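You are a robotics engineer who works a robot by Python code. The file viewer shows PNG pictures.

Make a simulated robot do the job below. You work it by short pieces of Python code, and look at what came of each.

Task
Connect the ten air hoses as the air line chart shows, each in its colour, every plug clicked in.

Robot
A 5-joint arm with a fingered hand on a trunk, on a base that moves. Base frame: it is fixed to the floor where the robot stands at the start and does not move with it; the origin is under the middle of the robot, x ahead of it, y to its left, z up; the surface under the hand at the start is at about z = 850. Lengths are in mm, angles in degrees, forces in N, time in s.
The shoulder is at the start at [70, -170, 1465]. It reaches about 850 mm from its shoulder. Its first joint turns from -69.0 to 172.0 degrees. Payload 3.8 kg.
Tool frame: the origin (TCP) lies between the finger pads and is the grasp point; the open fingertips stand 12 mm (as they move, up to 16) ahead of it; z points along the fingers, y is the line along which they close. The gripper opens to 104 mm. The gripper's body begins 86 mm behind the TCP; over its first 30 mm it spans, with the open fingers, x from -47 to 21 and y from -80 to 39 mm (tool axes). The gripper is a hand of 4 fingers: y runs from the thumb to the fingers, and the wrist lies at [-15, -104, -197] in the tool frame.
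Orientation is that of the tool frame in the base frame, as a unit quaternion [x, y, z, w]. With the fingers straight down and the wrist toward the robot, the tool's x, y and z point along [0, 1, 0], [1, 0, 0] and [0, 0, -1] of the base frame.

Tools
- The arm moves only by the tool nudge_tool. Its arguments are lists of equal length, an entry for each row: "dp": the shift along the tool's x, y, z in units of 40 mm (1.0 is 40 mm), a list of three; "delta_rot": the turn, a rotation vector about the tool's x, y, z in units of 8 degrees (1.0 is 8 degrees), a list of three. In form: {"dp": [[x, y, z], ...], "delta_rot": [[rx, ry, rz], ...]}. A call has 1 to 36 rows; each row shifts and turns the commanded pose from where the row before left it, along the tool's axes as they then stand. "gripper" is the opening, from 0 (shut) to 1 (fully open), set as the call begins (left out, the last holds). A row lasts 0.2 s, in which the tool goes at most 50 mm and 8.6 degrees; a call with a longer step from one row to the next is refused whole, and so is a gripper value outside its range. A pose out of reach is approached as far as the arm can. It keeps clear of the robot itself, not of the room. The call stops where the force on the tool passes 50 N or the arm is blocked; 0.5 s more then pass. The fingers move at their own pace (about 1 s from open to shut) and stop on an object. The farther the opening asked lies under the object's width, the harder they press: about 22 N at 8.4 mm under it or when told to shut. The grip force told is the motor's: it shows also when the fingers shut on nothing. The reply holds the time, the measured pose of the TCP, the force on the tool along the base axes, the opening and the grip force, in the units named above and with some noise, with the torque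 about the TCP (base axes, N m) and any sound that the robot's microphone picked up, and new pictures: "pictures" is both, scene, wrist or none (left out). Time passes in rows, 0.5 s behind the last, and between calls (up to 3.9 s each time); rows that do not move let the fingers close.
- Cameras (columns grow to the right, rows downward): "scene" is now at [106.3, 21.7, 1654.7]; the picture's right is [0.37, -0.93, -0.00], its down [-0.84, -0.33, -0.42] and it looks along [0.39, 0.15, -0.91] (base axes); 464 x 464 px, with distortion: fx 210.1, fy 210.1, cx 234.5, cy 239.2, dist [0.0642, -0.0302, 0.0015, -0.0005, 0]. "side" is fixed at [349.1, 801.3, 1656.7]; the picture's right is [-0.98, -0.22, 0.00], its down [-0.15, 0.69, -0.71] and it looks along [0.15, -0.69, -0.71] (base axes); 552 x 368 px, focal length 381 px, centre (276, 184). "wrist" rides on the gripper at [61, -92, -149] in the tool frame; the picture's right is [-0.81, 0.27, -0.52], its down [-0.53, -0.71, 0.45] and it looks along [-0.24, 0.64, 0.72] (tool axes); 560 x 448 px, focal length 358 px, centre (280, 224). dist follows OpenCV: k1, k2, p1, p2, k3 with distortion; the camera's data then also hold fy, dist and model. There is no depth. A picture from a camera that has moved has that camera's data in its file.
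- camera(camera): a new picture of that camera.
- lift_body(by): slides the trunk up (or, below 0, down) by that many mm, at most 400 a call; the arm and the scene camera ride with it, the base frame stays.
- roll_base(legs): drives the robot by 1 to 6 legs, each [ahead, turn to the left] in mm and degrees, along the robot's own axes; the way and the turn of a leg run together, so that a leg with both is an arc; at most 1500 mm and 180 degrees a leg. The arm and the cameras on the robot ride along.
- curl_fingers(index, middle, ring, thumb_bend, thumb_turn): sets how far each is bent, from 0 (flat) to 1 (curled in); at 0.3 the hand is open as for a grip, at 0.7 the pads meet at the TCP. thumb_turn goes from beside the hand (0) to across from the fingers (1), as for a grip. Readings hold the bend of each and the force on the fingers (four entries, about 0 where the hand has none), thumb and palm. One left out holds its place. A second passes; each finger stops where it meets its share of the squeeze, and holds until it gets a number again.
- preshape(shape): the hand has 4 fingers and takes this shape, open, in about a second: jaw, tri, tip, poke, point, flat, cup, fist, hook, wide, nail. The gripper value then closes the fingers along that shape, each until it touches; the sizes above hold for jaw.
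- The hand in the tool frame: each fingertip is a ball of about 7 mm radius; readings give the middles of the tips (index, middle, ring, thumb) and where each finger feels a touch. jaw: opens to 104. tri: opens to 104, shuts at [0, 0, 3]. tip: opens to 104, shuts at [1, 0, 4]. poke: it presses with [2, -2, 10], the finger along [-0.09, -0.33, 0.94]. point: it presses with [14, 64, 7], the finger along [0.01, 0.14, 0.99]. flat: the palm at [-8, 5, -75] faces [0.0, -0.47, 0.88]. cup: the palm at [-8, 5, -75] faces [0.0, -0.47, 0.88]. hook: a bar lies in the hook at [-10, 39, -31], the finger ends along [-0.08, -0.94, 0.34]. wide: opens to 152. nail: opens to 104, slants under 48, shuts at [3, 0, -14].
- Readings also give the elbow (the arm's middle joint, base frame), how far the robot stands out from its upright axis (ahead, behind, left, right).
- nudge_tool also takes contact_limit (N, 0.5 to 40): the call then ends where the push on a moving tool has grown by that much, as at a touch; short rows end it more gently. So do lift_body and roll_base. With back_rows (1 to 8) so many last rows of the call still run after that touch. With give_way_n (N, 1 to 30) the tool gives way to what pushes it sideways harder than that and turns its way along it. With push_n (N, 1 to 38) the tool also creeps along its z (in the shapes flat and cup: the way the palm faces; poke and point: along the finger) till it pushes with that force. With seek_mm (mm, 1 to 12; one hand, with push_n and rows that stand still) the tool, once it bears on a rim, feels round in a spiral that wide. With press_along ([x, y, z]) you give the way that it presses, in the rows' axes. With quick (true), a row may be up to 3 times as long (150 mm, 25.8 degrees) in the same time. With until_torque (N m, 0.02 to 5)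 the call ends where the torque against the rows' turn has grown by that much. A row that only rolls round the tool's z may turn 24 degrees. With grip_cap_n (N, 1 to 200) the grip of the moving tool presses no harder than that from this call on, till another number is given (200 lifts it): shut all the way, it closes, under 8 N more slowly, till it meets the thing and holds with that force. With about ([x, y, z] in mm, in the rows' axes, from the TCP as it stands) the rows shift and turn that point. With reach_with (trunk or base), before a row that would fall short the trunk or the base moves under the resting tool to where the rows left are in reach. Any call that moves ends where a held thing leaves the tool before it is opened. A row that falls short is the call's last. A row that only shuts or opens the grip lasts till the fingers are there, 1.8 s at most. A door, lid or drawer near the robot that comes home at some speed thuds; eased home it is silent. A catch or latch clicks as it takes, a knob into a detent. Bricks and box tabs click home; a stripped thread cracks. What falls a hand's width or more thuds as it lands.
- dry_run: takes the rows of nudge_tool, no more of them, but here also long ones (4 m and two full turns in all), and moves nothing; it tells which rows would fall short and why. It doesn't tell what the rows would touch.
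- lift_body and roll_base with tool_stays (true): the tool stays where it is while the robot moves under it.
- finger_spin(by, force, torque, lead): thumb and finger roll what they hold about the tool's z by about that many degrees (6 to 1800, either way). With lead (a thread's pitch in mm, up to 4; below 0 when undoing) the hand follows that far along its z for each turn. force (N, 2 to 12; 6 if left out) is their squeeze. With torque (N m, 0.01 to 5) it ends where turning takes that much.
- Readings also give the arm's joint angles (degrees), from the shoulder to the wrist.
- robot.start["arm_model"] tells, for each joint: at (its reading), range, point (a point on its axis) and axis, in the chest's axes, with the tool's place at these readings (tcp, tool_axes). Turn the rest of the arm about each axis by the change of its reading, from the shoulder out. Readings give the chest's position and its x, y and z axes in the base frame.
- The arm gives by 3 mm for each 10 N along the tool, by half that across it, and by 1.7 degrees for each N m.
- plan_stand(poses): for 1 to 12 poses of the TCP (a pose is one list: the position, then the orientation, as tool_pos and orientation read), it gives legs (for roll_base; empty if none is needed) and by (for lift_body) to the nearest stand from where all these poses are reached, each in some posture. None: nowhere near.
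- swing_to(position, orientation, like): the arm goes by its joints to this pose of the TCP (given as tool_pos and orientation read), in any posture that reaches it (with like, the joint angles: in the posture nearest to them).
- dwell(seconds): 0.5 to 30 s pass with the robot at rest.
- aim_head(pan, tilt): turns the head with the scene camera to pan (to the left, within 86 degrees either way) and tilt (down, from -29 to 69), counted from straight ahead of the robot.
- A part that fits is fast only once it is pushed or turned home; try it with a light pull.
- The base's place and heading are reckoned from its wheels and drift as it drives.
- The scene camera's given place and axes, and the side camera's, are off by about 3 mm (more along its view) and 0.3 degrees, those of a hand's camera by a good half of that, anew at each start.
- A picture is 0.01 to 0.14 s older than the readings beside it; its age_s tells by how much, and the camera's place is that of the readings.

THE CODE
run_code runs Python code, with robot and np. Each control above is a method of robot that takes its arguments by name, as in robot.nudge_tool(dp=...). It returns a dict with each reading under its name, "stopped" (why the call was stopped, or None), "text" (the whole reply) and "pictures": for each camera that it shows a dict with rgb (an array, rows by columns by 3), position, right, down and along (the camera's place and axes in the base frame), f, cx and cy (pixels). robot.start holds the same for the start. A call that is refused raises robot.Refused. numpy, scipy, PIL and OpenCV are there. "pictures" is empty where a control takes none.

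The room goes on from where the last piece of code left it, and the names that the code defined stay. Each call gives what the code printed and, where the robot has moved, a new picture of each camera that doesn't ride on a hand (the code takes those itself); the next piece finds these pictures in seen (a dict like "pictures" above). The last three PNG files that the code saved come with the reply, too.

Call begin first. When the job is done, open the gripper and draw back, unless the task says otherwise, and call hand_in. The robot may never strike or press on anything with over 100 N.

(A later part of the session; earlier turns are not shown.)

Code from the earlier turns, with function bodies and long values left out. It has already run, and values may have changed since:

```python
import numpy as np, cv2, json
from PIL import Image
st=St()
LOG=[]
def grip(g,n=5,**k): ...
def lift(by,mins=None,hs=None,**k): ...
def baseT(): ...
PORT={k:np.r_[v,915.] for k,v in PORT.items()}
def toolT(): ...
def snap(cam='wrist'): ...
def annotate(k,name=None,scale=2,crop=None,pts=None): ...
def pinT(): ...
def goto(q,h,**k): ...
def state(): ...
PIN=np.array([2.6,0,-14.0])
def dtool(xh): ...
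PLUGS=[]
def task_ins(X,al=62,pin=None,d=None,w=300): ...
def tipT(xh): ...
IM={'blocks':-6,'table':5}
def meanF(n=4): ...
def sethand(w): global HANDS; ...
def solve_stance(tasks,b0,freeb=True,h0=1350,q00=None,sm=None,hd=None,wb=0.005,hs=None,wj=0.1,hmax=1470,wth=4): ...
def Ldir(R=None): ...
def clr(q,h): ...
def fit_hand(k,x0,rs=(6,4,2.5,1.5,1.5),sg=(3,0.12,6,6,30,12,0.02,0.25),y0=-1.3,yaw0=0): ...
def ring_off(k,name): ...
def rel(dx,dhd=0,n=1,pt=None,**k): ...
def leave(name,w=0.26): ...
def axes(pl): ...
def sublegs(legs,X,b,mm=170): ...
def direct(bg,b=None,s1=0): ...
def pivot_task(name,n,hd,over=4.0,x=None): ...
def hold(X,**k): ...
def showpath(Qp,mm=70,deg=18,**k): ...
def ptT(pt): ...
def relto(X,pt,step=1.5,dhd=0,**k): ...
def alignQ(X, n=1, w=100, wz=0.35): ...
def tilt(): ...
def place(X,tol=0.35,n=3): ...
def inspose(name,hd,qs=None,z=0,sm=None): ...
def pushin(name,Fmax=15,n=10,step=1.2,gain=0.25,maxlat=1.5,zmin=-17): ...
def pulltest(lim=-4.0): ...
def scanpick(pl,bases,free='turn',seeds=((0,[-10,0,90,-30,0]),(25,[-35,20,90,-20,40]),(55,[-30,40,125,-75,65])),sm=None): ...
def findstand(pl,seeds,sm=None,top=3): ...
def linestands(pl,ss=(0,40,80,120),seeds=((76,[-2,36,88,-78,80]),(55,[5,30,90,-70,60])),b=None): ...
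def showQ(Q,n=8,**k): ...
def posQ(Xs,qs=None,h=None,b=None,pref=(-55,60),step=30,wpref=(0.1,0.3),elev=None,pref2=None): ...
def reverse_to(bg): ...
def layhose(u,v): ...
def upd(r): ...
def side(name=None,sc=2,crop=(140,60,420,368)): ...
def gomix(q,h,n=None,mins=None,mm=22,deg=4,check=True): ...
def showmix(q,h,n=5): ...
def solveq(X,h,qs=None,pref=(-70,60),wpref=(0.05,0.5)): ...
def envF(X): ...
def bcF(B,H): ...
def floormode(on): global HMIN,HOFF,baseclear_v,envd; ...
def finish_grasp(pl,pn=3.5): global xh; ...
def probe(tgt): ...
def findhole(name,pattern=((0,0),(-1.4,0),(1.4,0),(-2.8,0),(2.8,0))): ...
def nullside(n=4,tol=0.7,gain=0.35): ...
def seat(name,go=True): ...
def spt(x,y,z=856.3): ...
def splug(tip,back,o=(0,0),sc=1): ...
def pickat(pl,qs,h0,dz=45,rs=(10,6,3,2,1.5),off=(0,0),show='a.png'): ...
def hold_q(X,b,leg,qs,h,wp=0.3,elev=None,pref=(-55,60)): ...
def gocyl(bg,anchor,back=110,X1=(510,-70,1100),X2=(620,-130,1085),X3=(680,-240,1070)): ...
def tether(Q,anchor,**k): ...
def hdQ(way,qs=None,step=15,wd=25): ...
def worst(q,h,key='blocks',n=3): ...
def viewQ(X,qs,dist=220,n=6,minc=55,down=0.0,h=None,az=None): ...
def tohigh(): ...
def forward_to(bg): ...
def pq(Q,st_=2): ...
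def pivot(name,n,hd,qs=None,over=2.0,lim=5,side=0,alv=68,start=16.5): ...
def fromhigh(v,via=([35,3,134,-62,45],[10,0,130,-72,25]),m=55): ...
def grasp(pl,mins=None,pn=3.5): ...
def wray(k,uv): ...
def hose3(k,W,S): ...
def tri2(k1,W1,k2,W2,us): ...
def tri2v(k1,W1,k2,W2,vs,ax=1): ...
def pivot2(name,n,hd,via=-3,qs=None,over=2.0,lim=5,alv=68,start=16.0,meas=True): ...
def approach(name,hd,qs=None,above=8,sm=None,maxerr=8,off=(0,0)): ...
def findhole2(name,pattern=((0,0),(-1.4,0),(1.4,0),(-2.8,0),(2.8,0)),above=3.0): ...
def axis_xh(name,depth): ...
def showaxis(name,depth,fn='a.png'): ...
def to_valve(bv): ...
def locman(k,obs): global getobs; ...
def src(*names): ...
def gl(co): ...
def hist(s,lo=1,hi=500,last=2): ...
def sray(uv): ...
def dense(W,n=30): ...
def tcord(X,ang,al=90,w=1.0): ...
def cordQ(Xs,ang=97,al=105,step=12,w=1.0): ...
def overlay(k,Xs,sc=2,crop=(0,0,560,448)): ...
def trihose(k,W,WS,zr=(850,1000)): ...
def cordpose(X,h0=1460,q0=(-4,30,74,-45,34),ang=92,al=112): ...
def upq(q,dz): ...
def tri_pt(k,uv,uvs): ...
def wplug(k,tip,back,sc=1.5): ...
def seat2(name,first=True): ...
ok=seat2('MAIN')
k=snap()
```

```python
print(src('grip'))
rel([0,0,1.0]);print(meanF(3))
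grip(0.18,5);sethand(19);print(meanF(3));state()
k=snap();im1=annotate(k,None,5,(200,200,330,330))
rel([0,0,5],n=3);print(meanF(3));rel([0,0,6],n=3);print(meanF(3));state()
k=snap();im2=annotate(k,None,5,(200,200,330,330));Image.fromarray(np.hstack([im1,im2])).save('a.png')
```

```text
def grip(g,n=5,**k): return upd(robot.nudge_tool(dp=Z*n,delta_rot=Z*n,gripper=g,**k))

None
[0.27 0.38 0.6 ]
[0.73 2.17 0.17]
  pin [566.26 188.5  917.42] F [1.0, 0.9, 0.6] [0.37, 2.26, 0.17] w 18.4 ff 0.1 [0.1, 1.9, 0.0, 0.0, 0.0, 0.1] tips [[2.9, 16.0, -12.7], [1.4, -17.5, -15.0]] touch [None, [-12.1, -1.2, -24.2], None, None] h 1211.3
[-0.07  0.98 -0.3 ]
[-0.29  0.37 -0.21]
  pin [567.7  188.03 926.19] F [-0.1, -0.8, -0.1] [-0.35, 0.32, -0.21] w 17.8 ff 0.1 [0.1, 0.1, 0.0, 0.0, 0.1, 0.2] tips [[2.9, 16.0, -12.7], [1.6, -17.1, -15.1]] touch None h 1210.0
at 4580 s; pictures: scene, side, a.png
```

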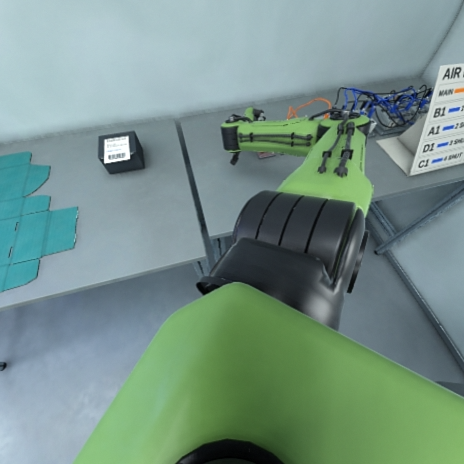

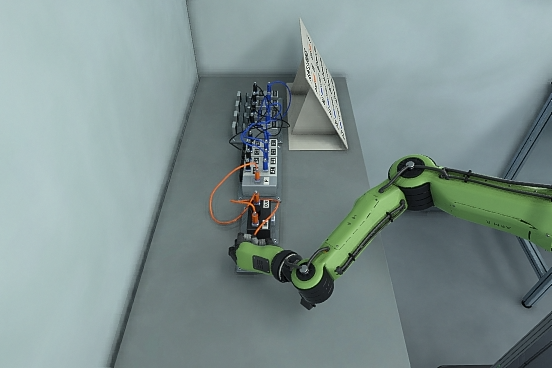

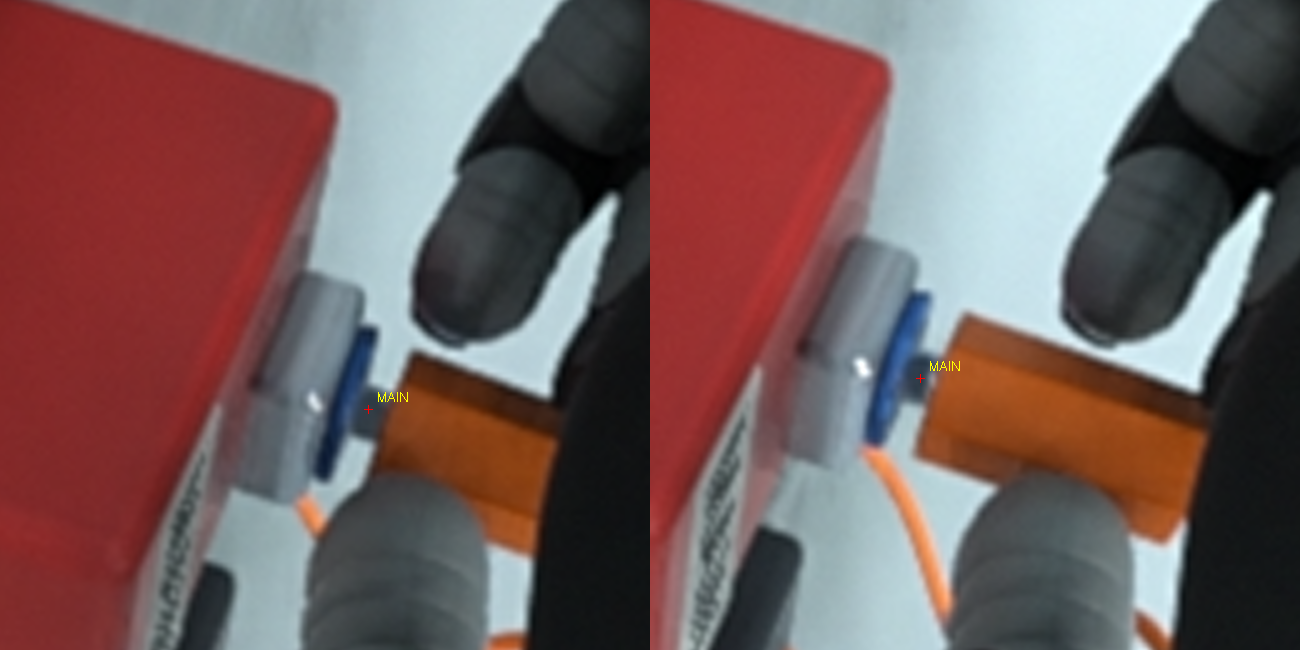

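```python
print(PIN)
rel([-2.0,0.3,4.0],n=2);meanF(4);print(pinT())
k=snap();off=ring_off(k,'MAIN');ax=PORT['MAIN']+off
p_,R_=toolT();c_t=R_.T@(ax+[0,0,17.0]-p_);print('plug centre in tool (from ring)',c_t,'dir',R_.T@[0,0,-1.])
d_=R_.T@np.array([0,0,-1.]);x0=np.r_[c_t,np.degrees(np.arcsin(d_[1])),np.degrees(np.arctan2(d_[0],d_[2])),8.]
xf,info,im=fit_hand(k,x0,y0=c_t[1]);print(x0,xf,info['inl']);Image.fromarray(np.hstack([im,annotate(k,None,5,(200,200,330,330))])).save('a.png')
```

```text
[  2.6   0.  -14. ]
[565.27 188.93 930.85]
  rings 2 [-0.25  0.42  0.  ]
plug centre in tool (from ring) [  6.43  -1.44 -11.88] dir [ 0.93 -0.02  0.38]
[  6.43  -1.44 -11.88  -1.37  67.75   8.  ] [  7.09  -0.87 -10.87   6.25  57.86  -6.35] 0.86
at 4582 s; pictures: scene, side, a.png
```

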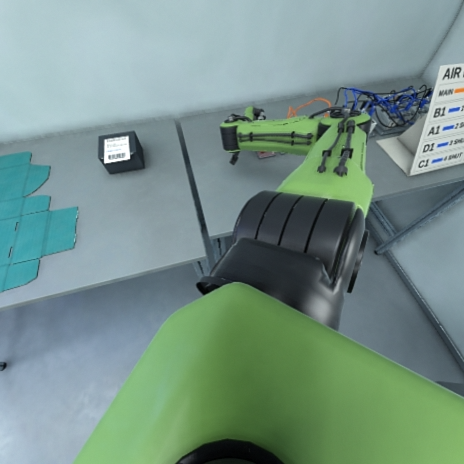

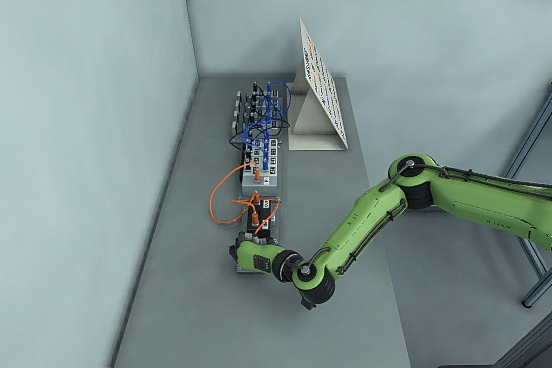

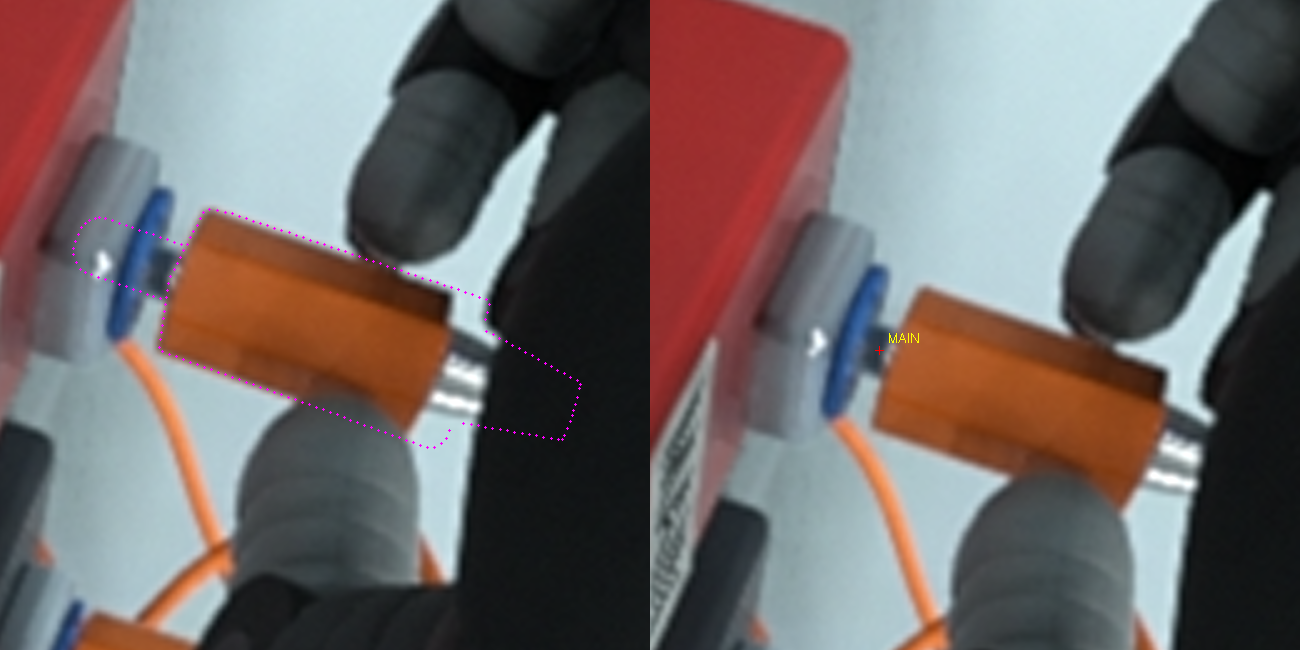

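```python
grip(0,6,grip_cap_n=10);sethand(10);print(meanF(3));state()
grip(0,3,grip_cap_n=17);nullside();state()
p_,R_=toolT();c_t=R_.T@(ax+[0,0,17.0]-p_);d_=R_.T@np.array([0,0,-1.]);xh=np.r_[c_t,np.degrees(np.arcsin(d_[1])),np.degrees(np.arctan2(d_[0],d_[2])),8.];print(xh,tipT(xh)-PORT['MAIN'])
k=snap();im1=annotate(k,None,5,(200,200,330,330))
h_=pushin('MAIN',12.5,n=8,step=1.0,gain=0.35,maxlat=2.0,zmin=-15);print(h_)
k=snap();im2=annotate(k,None,5,(200,200,330,330));Image.fromarray(np.hstack([im1,im2])).save('a.png');state()
```

```text
[0.74 0.48 0.14]
  pin [565.44 188.99 930.78] F [0.5, 0.6, 0.3] [0.65, 0.59, 0.14] w 7.3 ff 9.9 [9.2, 0.1, 0.0, 0.0, 8.2, 0.1] tips [[3.3, 9.6, -12.6], [3.0, -13.5, -15.4]] touch [[4.1, 5.5, -13.2], None, None, [3.1, -7.4, -16.3]] h 1210.0
  null [0.32 0.59 0.49] [564.78 189.74 931.18]
  pin [565.88 188.22 931.28] F [0.6, 0.0, -0.4] [0.22, 0.63, 0.49] w 6.3 ff 17.2 [17.0, 0.0, 0.1, 0.0, 15.3, 0.1] tips [[2.9, 9.3, -13.2], [3.0, -13.5, -15.4]] touch [[3.2, 5.2, -12.2], None, None, [2.9, -8.1, -14.6]] h 1210.1
[  7.11  -1.97 -12.45  -1.43  67.74   8.  ] [-0.25  0.42 -8.  ]
   [-0.13  0.78 -8.47] [0.33 0.17 2.56] [17.1, 15.2] 6.3 [3.5, 5.4, -11.9] [3.4, -7.3, -13.8] 
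   [-0.57  0.76 -6.66] [-0.33 -0.4   2.68] [17.3, 15.4] 6.3 [3.7, 4.8, -12.0] [2.6, -8.4, -14.1] 
   [-0.6   0.79 -8.42] [ 0.74 -0.91  6.49] [17.7, 14.8] 6.2 [3.6, 5.5, -11.8] [2.5, -8.5, -14.6] 
   [-1.05  1.63 -9.05] [ 1.45 -1.31  7.8 ] [18.6, 14.7] 6.2 [3.4, 4.5, -11.1] [2.4, -6.7, -15.3] 
   [-0.49  1.42 -9.37] [ 1.64 -1.08  9.08] [18.1, 14.9] 6.2 [3.4, 5.1, -11.8] [1.8, -7.8, -14.8] 
   [  0.32   1.77 -11.64] [-0.85 -0.54  9.48] [17.1, 16.3] 6.3 [3.9, 4.7, -11.8] [2.7, -8.0, -13.7] 
   >> ['heard: snap']
   [  0.5    1.21 -12.77] [-0.66  0.08  9.66] [17.1, 16.1] 6.3 [4.4, 5.3, -11.9] [1.7, -8.1, -13.3] snap
snap
  pin [566.93 188.71 926.49] F [0.5, -0.1, 9.0] [-0.14, 0.05, 9.32] w 6.3 ff 16.7 [17.0, 0.0, 0.1, 0.0, 16.1, 0.0] tips [[3.9, 9.4, -13.3], [1.7, -13.4, -14.4]] touch [[4.3, 5.1, -12.4], None, None, [2.3, -7.8, -13.8]] h 1209.2
at 4598 s; pictures: scene, side, a.png
```

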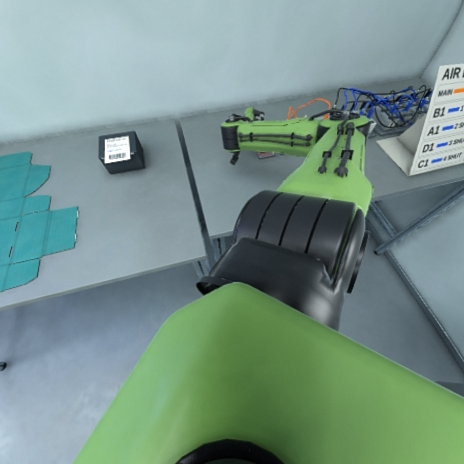

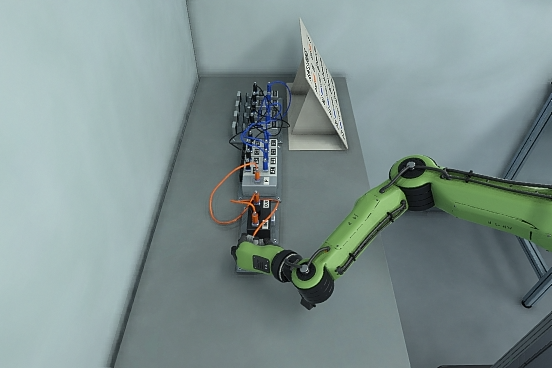

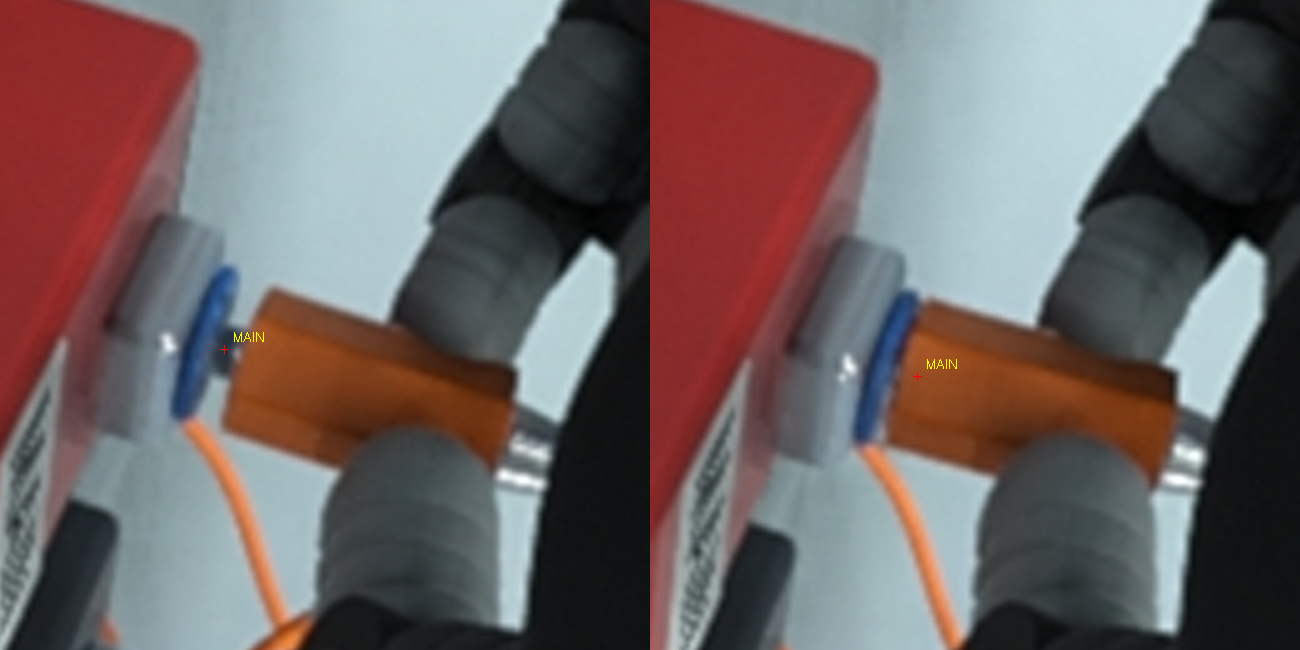

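```python
ok=pulltest(-5);print(ok);k=snap();Image.fromarray(annotate(k,None,5,(200,200,330,330))).save('a.png')
if ok:
    leave('MAIN');k=snap();annotate(k,'b.png',1.5)
sn=[(l['time_s'],l['heard']) for l in LOG if l.get('heard') and 'snap' in str(l['heard'])];print(len(sn),sn);print(PLUGS,len(PLUGS))
```

```text
pull [-1.59  0.74  0.05] rose 4.5 [16.7, 16.4] 6.1
False
20 [(323.8, 'snap'), (495.1, 'snap'), (657.2, 'snap'), (790.0, 'snap'), (1012.4, 'snap'), (1360.4, 'snap'), (1548.1, 'snap'), (1733.5, 'snap'), (1890.9, 'snap'), (2095.3, 'snap'), (2276.7, 'snap'), (2643.7, 'snap'), (2874.8, 'snap'), (3130.2, 'snap'), (3591.9, 'snap'), (3787.7, 'snap'), (4003.3, 'snap'), (4198.5, 'snap'), (4387.0, 'snap'), (4596.9, 'snap')]
['D2', 'D1', '3S', '3O', 'C2', 'C1', '4S', '4O', 'B2', 'B1', '1S', '1O', 'A2', 'A1', '2S', '2O', 'P', 'OUT', 'IN'] 19
at 4606 s; pictures: scene, side, a.png
```

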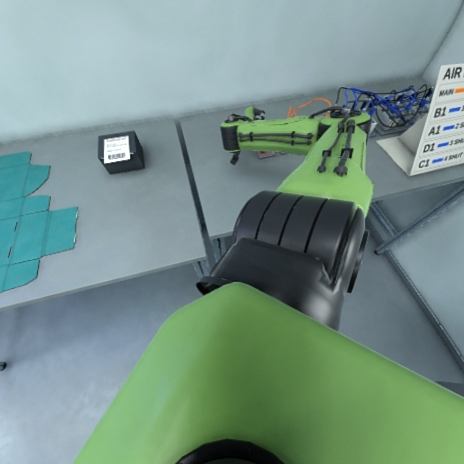

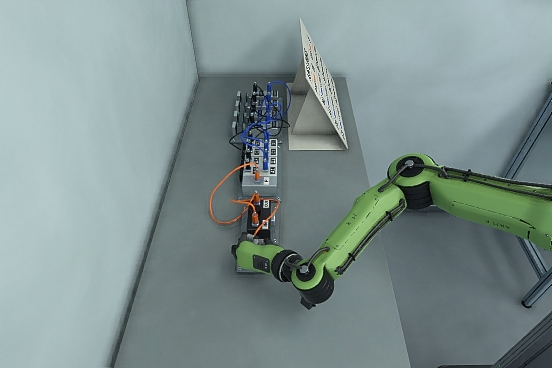

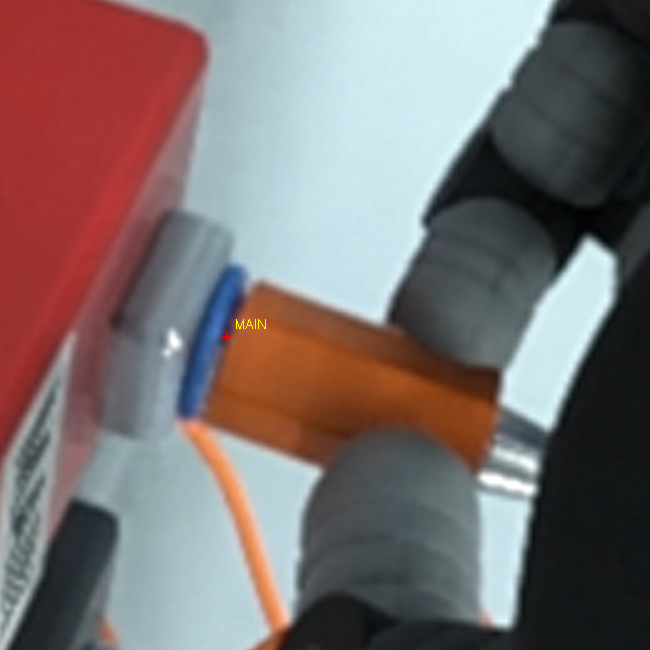

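```python
ok=pulltest(-4);print(ok);k=snap();Image.fromarray(annotate(k,None,5,(200,200,330,330))).save('a.png')
if ok:
    leave('MAIN');k=snap();annotate(k,'b.png',1.5)
state()
```

```text
pull [-2.53  1.82 -4.06] rose 0.3 [16.1, 17.2] 5.9
True
  left [-0.08 -0.09 -0.37]
  pin [562.32 215.97 971.9 ] F [0.2, 0.3, 0.0] [-0.09, 0.06, 0.25] w 27.9 ff 0.1 [0.1, 0.0, 0.1, 0.1, 0.0, 0.1] tips [[2.1, 21.0, -14.5], [2.3, -22.0, -14.9]] touch None h 1239.6
at 4615 s; pictures: scene, side, a.png, b.png
```

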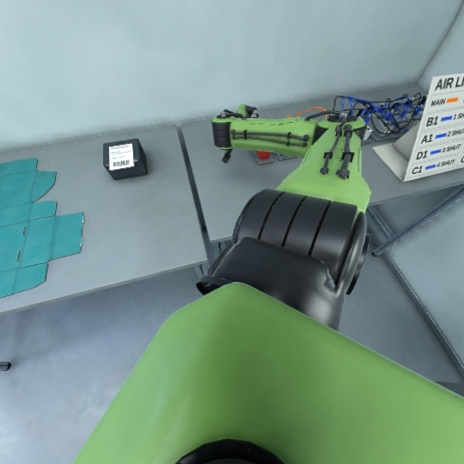

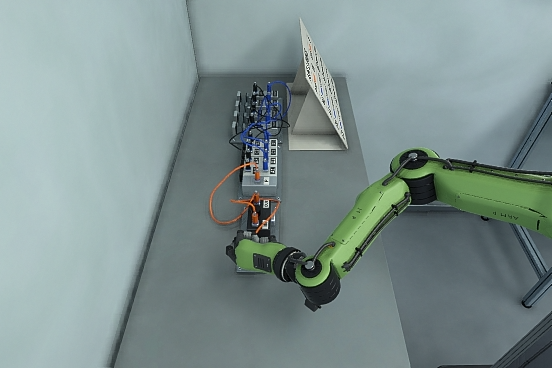

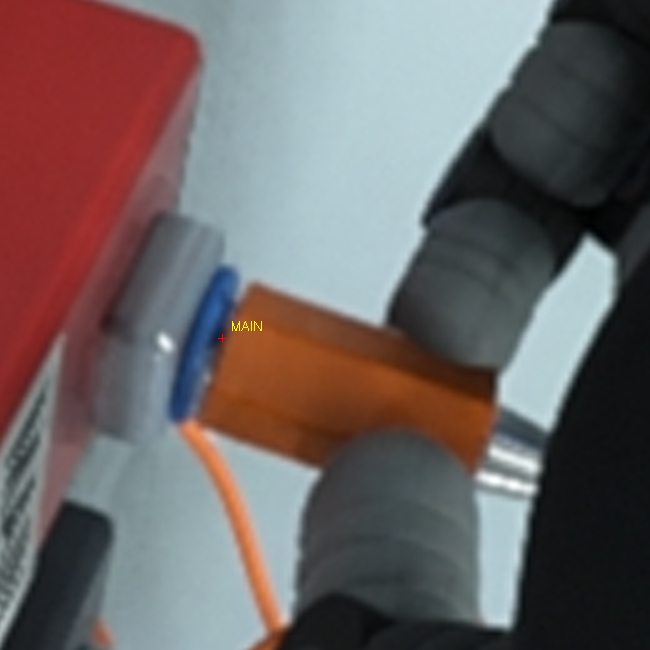

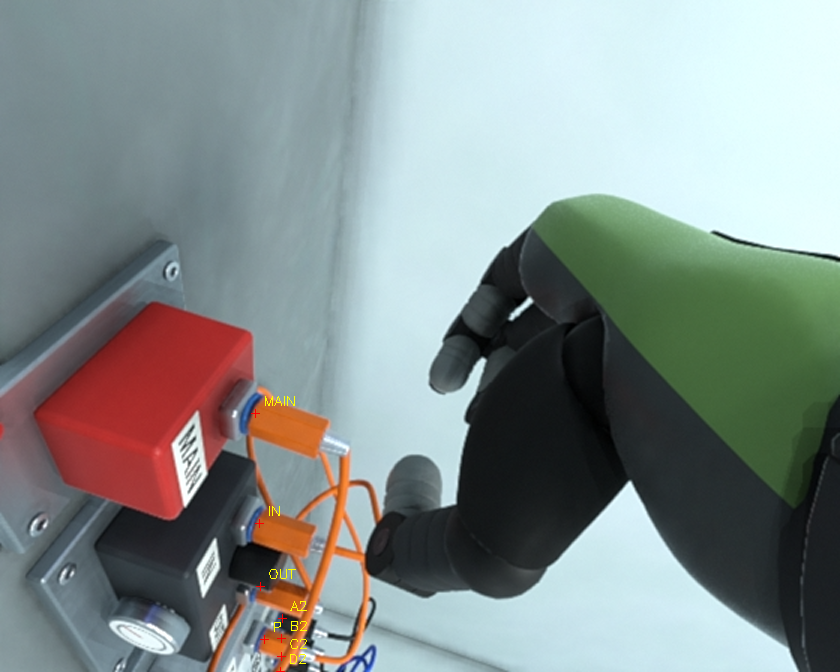

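```python
Image.fromarray(annotate(k,None,7,(130,235,260,440))).save('a.png')
rel([-10,25,5],n=3);lift(130,mins=IM);print(meanF(3));state()
side('b.png',4,(190,70,310,290))
```

```text
[ 0.07 -0.31 -0.01]
  pin [ 552.39  239.54 1106.99] F [1.3, 0.2, -0.1] [0.12, -0.29, -0.01] w 27.9 ff 0.1 [0.0, 0.0, 0.1, 0.0, 0.0, 0.0] tips [[2.1, 21.0, -14.5], [2.3, -22.0, -14.9]] touch None h 1370.0
at 4619 s; pictures: scene, side, a.png, b.png
```

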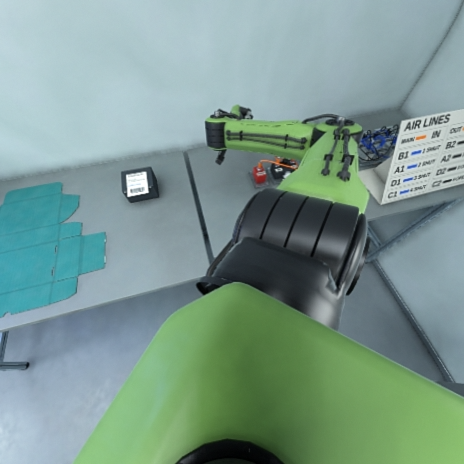

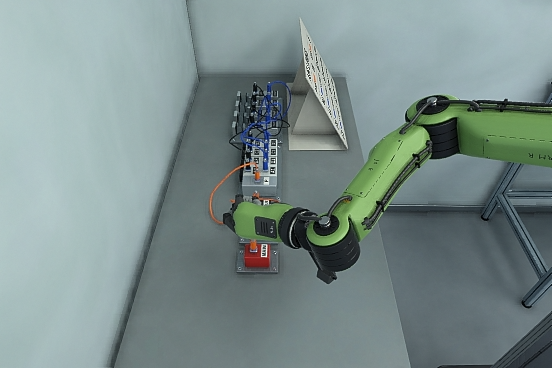

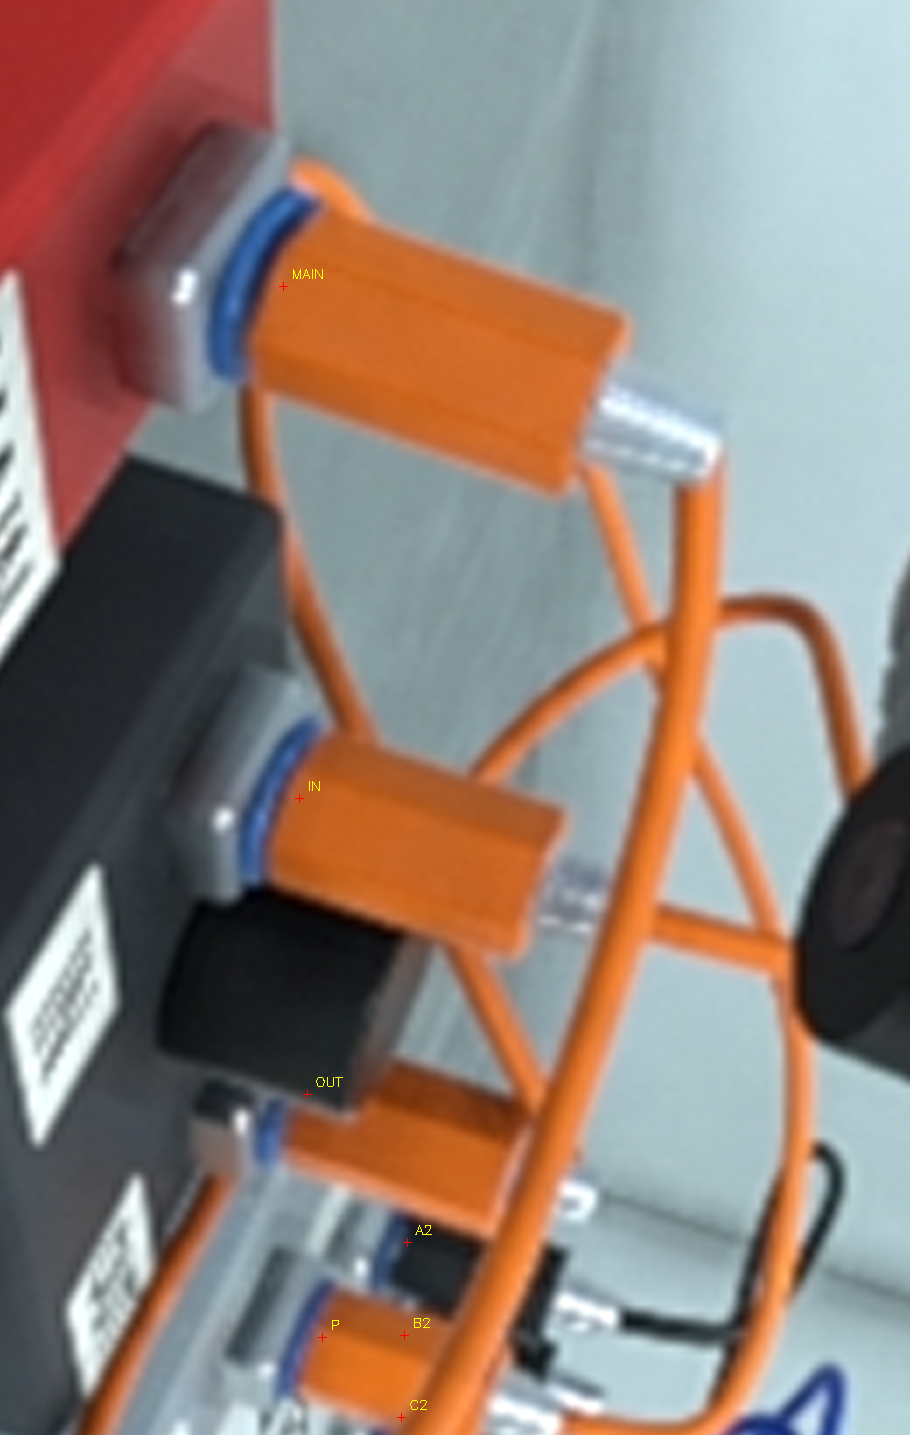

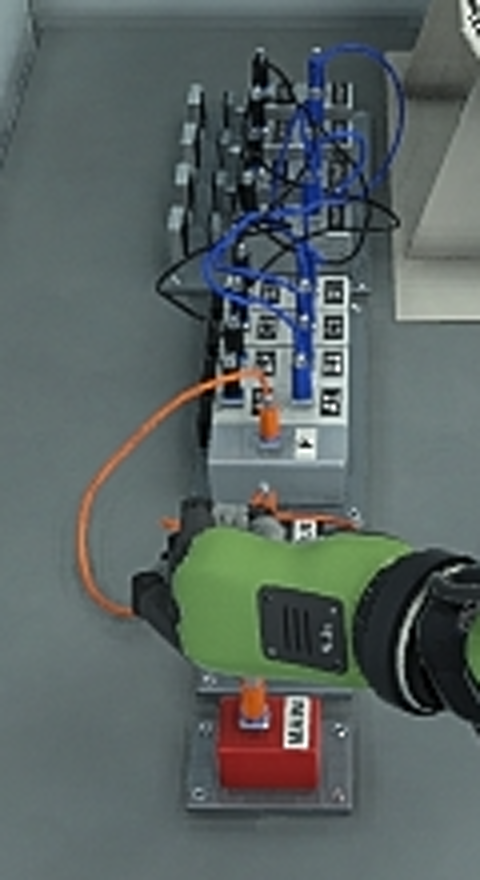

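```python
xh=np.array([7.1,-1.5,-12.3,-1.4,67.7,8.])
o=inspose('MAIN',-44,z=-12);grip(0.25,3);sethand(26)
# come in from the left, above the plug's body, as I left
gomix(o['q'],o['h']+130,n=1) if False else None
Xf=PORT['MAIN']+[0.8,1.0,17.5]
r_=solve_stance([task_ins(Xf+[-3,28,9],d=dtool(xh),pin=PIN)],baseT(),False,1215,[o['q']],hd=[-44],sm={'blocks':3,'chart':40});o2=r_[1][0];print(o2)
goto(o2['q'],o2['h']+30,mm=15,deg=3,marg={'blocks':12,'chart':22},mins={'blocks':3});lift(o2['h']-st.cp[2],mins=IM,contact_limit=3);meanF(3);state()
k=snap();print(ring_off(k,'MAIN'));Image.fromarray(annotate(k,None,5,(150,190,330,350))).save('a.png')
```

```text
inspose [-19.  74.  90. -84.  33.] 1206 5.5 -43 {'table': 53, 'chart': 380, 'back': 232, 'right': 851, 'blocks': 3}
{'q': array([-14.4 ,  73.65,  93.98, -90.16,  28.89]), 'h': np.float64(1192.3849323808333), 'err': np.float64(1.4478781739709735e-11), 'hd': np.float64(-44.000000000000334), 'cl': {'table': 62, 'chart': 381, 'back': 236, 'right': 856, 'blocks': 19}}
  pin [557.32 213.26 931.04] F [-0.1, 1.1, -0.5] [-0.13, 0.05, -0.24] w 26.9 ff 0.0 [0.0, 0.1, 0.0, 0.1, 0.0, 0.1] tips [[2.4, 20.7, -13.9], [1.8, -20.4, -14.8]] touch None h 1191.0
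  rings 2 [-0.62  0.11  0.  ]
[-0.62  0.11  0.  ]
at 4627 s; pictures: scene, side, a.png
```

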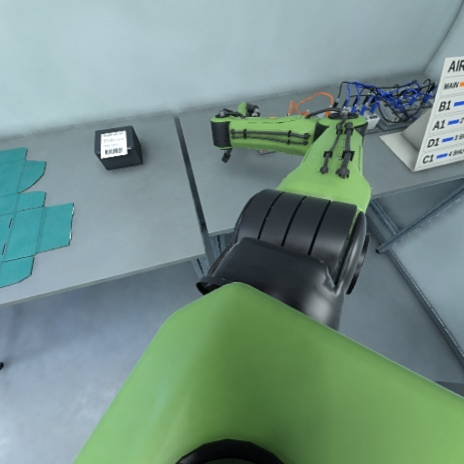

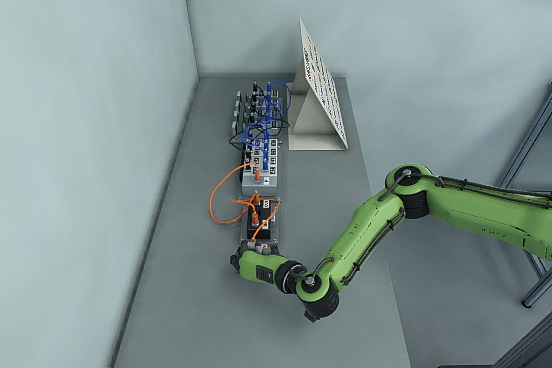

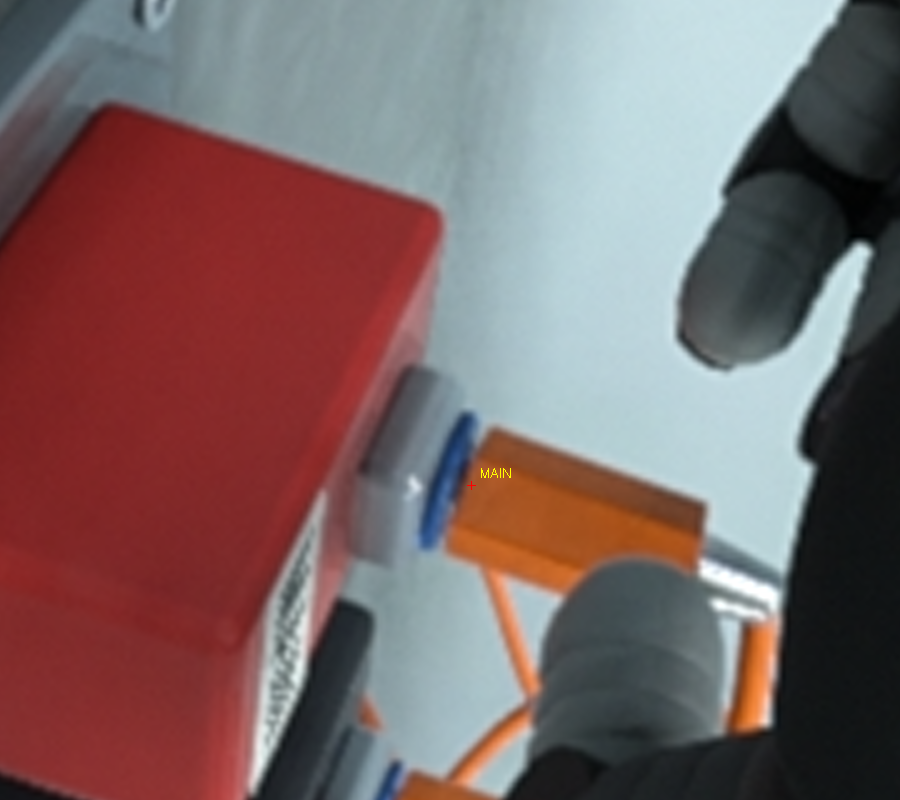

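```python
ax=PORT['MAIN']+[-0.5,0.2,0];Xg=np.array([565.2,189.0,928.0])
L=Ldir()
for i in range(2): relto(Xg+L*22,PIN,3)
r=relto(Xg,PIN,2.5,contact_limit=2.5);print(r['stopped'],pinT(),meanF(3))
relto(Xg,PIN,2);meanF(3)
p_,R_=toolT();c_t=R_.T@(ax+[0,0,14.0]-p_);print('plug centre in tool',c_t)
e=R_@np.array([0,c_t[1]+1.4,c_t[2]+12.2]);e[2]=0;print(e)
if np.linalg.norm(e)<3:
    rel(e);grip(0,6,grip_cap_n=10);sethand(10);grip(0,3,grip_cap_n=17);nullside();state()
    p_,R_=toolT();c_t=R_.T@(ax+[0,0,14.0]-p_);d_=R_.T@np.array([0,0,-1.]);xh=np.r_[c_t,np.degrees(np.arcsin(d_[1])),np.degrees(np.arctan2(d_[0],d_[2])),8.]
    k=snap();im1=annotate(k,None,6,(200,215,300,315))
    h_=pushin('MAIN',10.5,n=7,step=1.0,gain=0.35,maxlat=2.0,zmin=-16);print('heard:',h_)
    k=snap();im2=annotate(k,None,6,(200,215,300,315));Image.fromarray(np.hstack([im1,im2])).save('a.png');state()
```

```text
None [564.42 188.89 927.42] [ 0.25  0.02 -0.01]
plug centre in tool [  6.3   -1.56 -11.04]
[-0.04 -1.09  0.  ]
  null [-0.27 -0.03  0.15] [565.98 190.78 928.62]
  pin [567.05 189.23 928.77] F [-0.1, -0.2, -0.3] [-0.26, -0.07, 0.15] w 6.0 ff 17.1 [17.0, 0.1, 0.0, 0.0, 15.5, 0.0] tips [[4.1, 10.0, -13.1], [3.5, -12.9, -14.9]] touch [[4.1, 4.6, -10.3], None, None, [2.9, -8.1, -12.8]] h 1191.0
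   [ -1.54  -0.28 -11.21] [0.44 0.15 2.42] [16.9, 15.5] 6.3 [4.6, 5.0, -9.9] [3.5, -7.4, -12.6] 
   [ -1.3    0.52 -11.68] [ 0.14 -0.46  4.76] [17.3, 15.6] 6.4 [5.7, 4.7, -10.4] [3.4, -7.6, -13.7] 
   [ -1.4   -0.32 -10.95] [-0.08 -1.02  5.58] [17.4, 15.4] 6.4 [5.2, 4.9, -9.7] [3.8, -7.8, -14.7] 
   [ -1.4    0.06 -11.6 ] [-0.05 -1.23  7.72] [18.0, 15.5] 6.4 [5.2, 5.1, -9.7] [3.0, -8.4, -14.1] 
   [ -1.23   0.22 -12.52] [ 0.04 -1.02  9.03] [18.3, 15.5] 6.6 [5.6, 4.1, -10.3] [2.9, -8.1, -14.8] 
   [ -1.15   0.26 -13.13] [ 0.27 -0.39 11.69] [18.6, 15.8] 6.5 [5.4, 4.7, -9.9] [2.9, -8.6, -14.9] 
heard: 
  pin [566.51 189.04 926.64] F [0.6, -1.5, 10.7] [0.03, -0.33, 11.29] w 6.5 ff 16.7 [18.6, 0.0, 0.0, 0.0, 15.8, 0.0] tips [[2.7, 9.2, -13.3], [2.2, -13.3, -15.2]] touch [[6.1, 5.1, -9.9], None, None, [2.8, -8.0, -15.4]] h 1191.8
at 4648 s; pictures: scene, side, a.png
```

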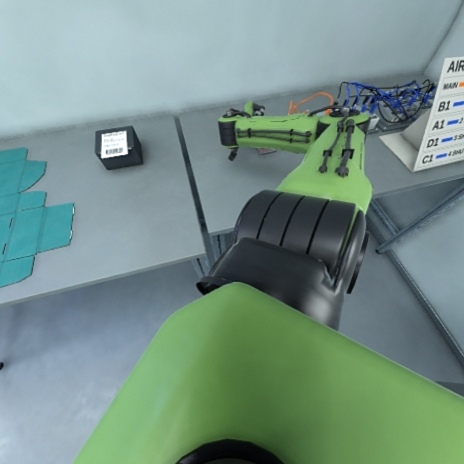

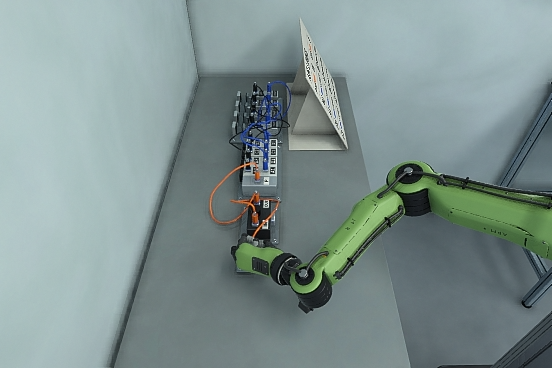

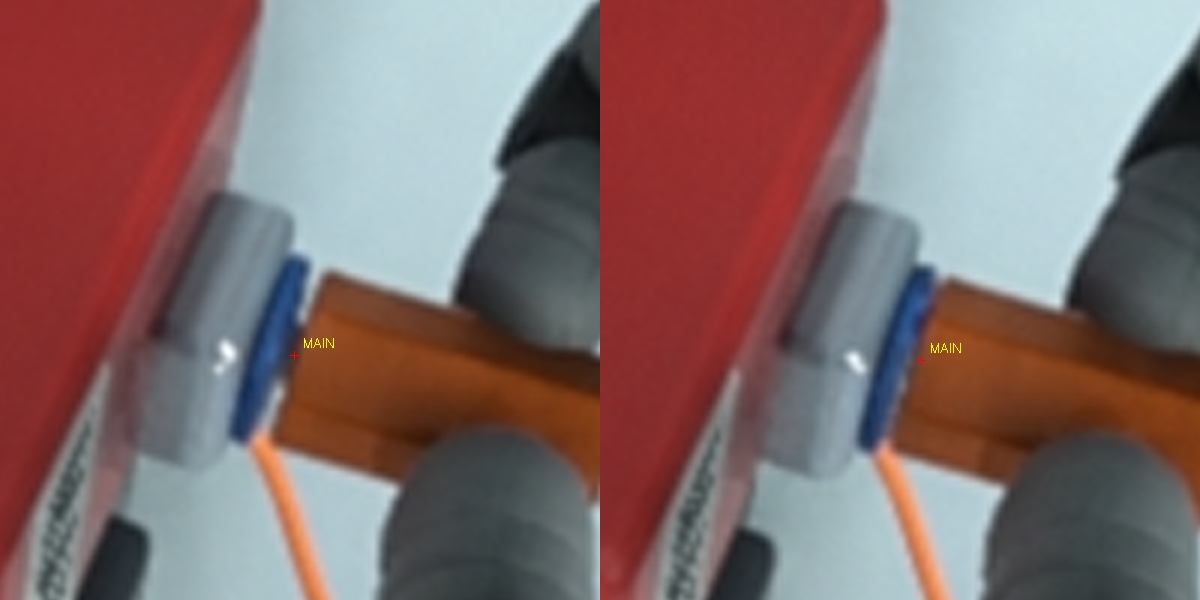

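```python
ims=[]
for i in range(16):
    F=meanF(3)
    if F[2]<-3.5 and len(ims)==0: k=snap();ims.append(annotate(k,None,6,(200,215,300,315)));print('pic at',F)
    if F[2]<-6 or st.r['finger forces'][0]<8: break
    rel(np.r_[np.clip(F[:2]*0.25,-.5,.5)*(np.abs(F[:2])>0.8),1.6 if F[2]>3 else 0.8])
print(i,F,pinT());k=snap();ims.append(annotate(k,None,6,(200,215,300,315)))
Image.fromarray(np.hstack(ims)).save('a.png');state()
```

```text
pic at [-1.19  1.25 -4.39]
9 [ 0.65  0.55 -6.69] [566.47 186.43 931.13]
  pin [566.49 186.48 931.13] F [0.0, -0.4, -7.3] [0.46, -0.05, -6.76] w 6.4 ff 16.9 [20.0, 0.0, 0.1, 0.1, 15.7, 0.0] tips [[4.3, 7.8, -14.1], [4.0, -14.6, -15.5]] touch [[5.0, 3.3, -10.5], None, None, [3.9, -8.7, -14.6]] h 1192.2
at 4660 s; pictures: scene, side, a.png
```

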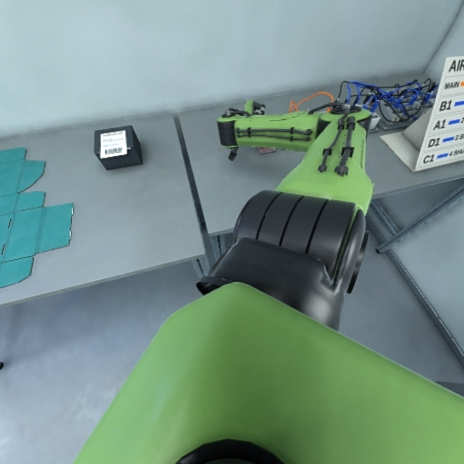

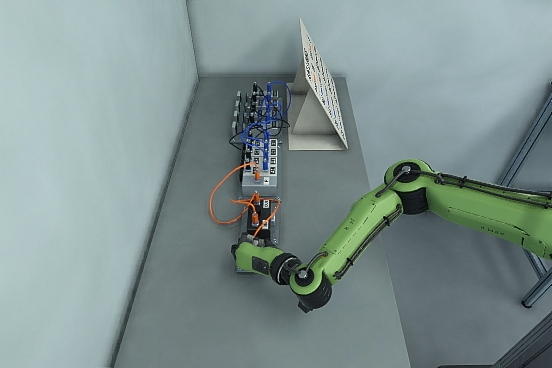

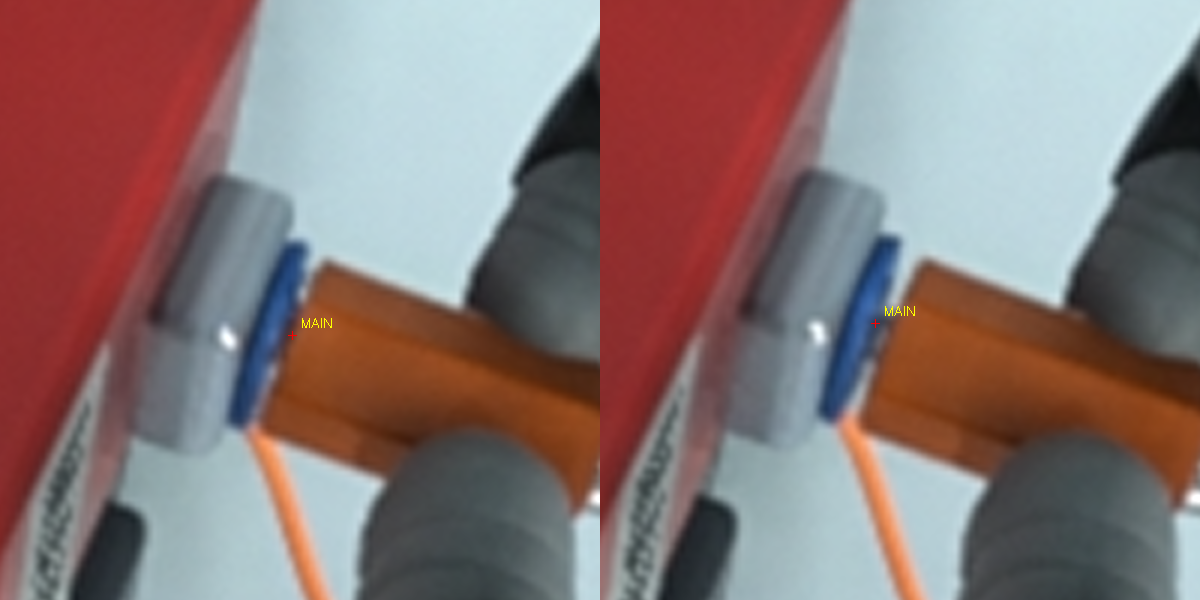

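```python
h_=pushin('MAIN',10.0,n=14,step=1.1,gain=0.35,maxlat=3.0,zmin=-16.5);print('heard:',h_)
k=snap();im1=annotate(k,None,6,(200,215,300,315))
for i in range(6):
    F=meanF(3)
    if F[2]<3: break
    rel(np.r_[np.clip(F[:2]*0.25,-.5,.5)*(np.abs(F[:2])>0.8),1.3])
print(F)
grip(0.26,5);sethand(27);meanF(3);k=snap();im2=annotate(k,None,6,(200,215,300,315));Image.fromarray(np.hstack([im1,im2])).save('a.png')
leave('MAIN');k=snap();annotate(k,'b.png',1.5)
```

```text
[-1.15 -2.5  -8.81] [ 1.35  0.36 -2.86] [20.5, 15.0] 6.4 [5.1, 4.0, -11.2] [3.3, -9.4, -14.6] 
   [ -1.96  -1.55 -10.6 ] [2.57 0.66 0.17] [21.2, 14.6] 6.4 [5.0, 3.8, -11.5] [3.5, -9.3, -14.6] 
   [ -0.66  -0.66 -11.27] [ 1.34 -1.65  1.64] [21.4, 15.4] 6.3 [4.8, 4.6, -10.6] [1.5, -8.6, -14.7] 
   [ -0.37   0.91 -11.59] [ 0.68 -1.4   3.42] [20.3, 15.9] 6.3 [4.7, 4.7, -11.1] [1.8, -8.7, -15.4] 
   [ -0.7    0.69 -11.99] [ 1.94 -1.61  5.56] [21.2, 15.7] 6.3 [5.2, 4.3, -10.7] [2.0, -7.7, -14.9] 
   [  0.54  -0.48 -11.54] [ 0.45 -1.73  8.  ] [21.3, 16.4] 6.3 [4.5, 3.9, -11.2] [3.0, -9.1, -14.7] 
   [  0.88  -0.88 -11.59] [ 0.04 -0.97  9.45] [20.5, 16.8] 6.3 [5.1, 4.3, -10.9] [2.0, -9.0, -15.0] 
   [  0.81  -0.71 -12.63] [ 0.38 -0.64 10.5 ] [20.0, 17.2] 6.3 [5.4, 4.1, -11.0] [2.4, -8.9, -15.0] 
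heard: 
[-1.13  1.67 -0.2 ]
  left [ 0.26 -0.07 -0.15]
at 4684 s; pictures: scene, side, a.png, b.png
```

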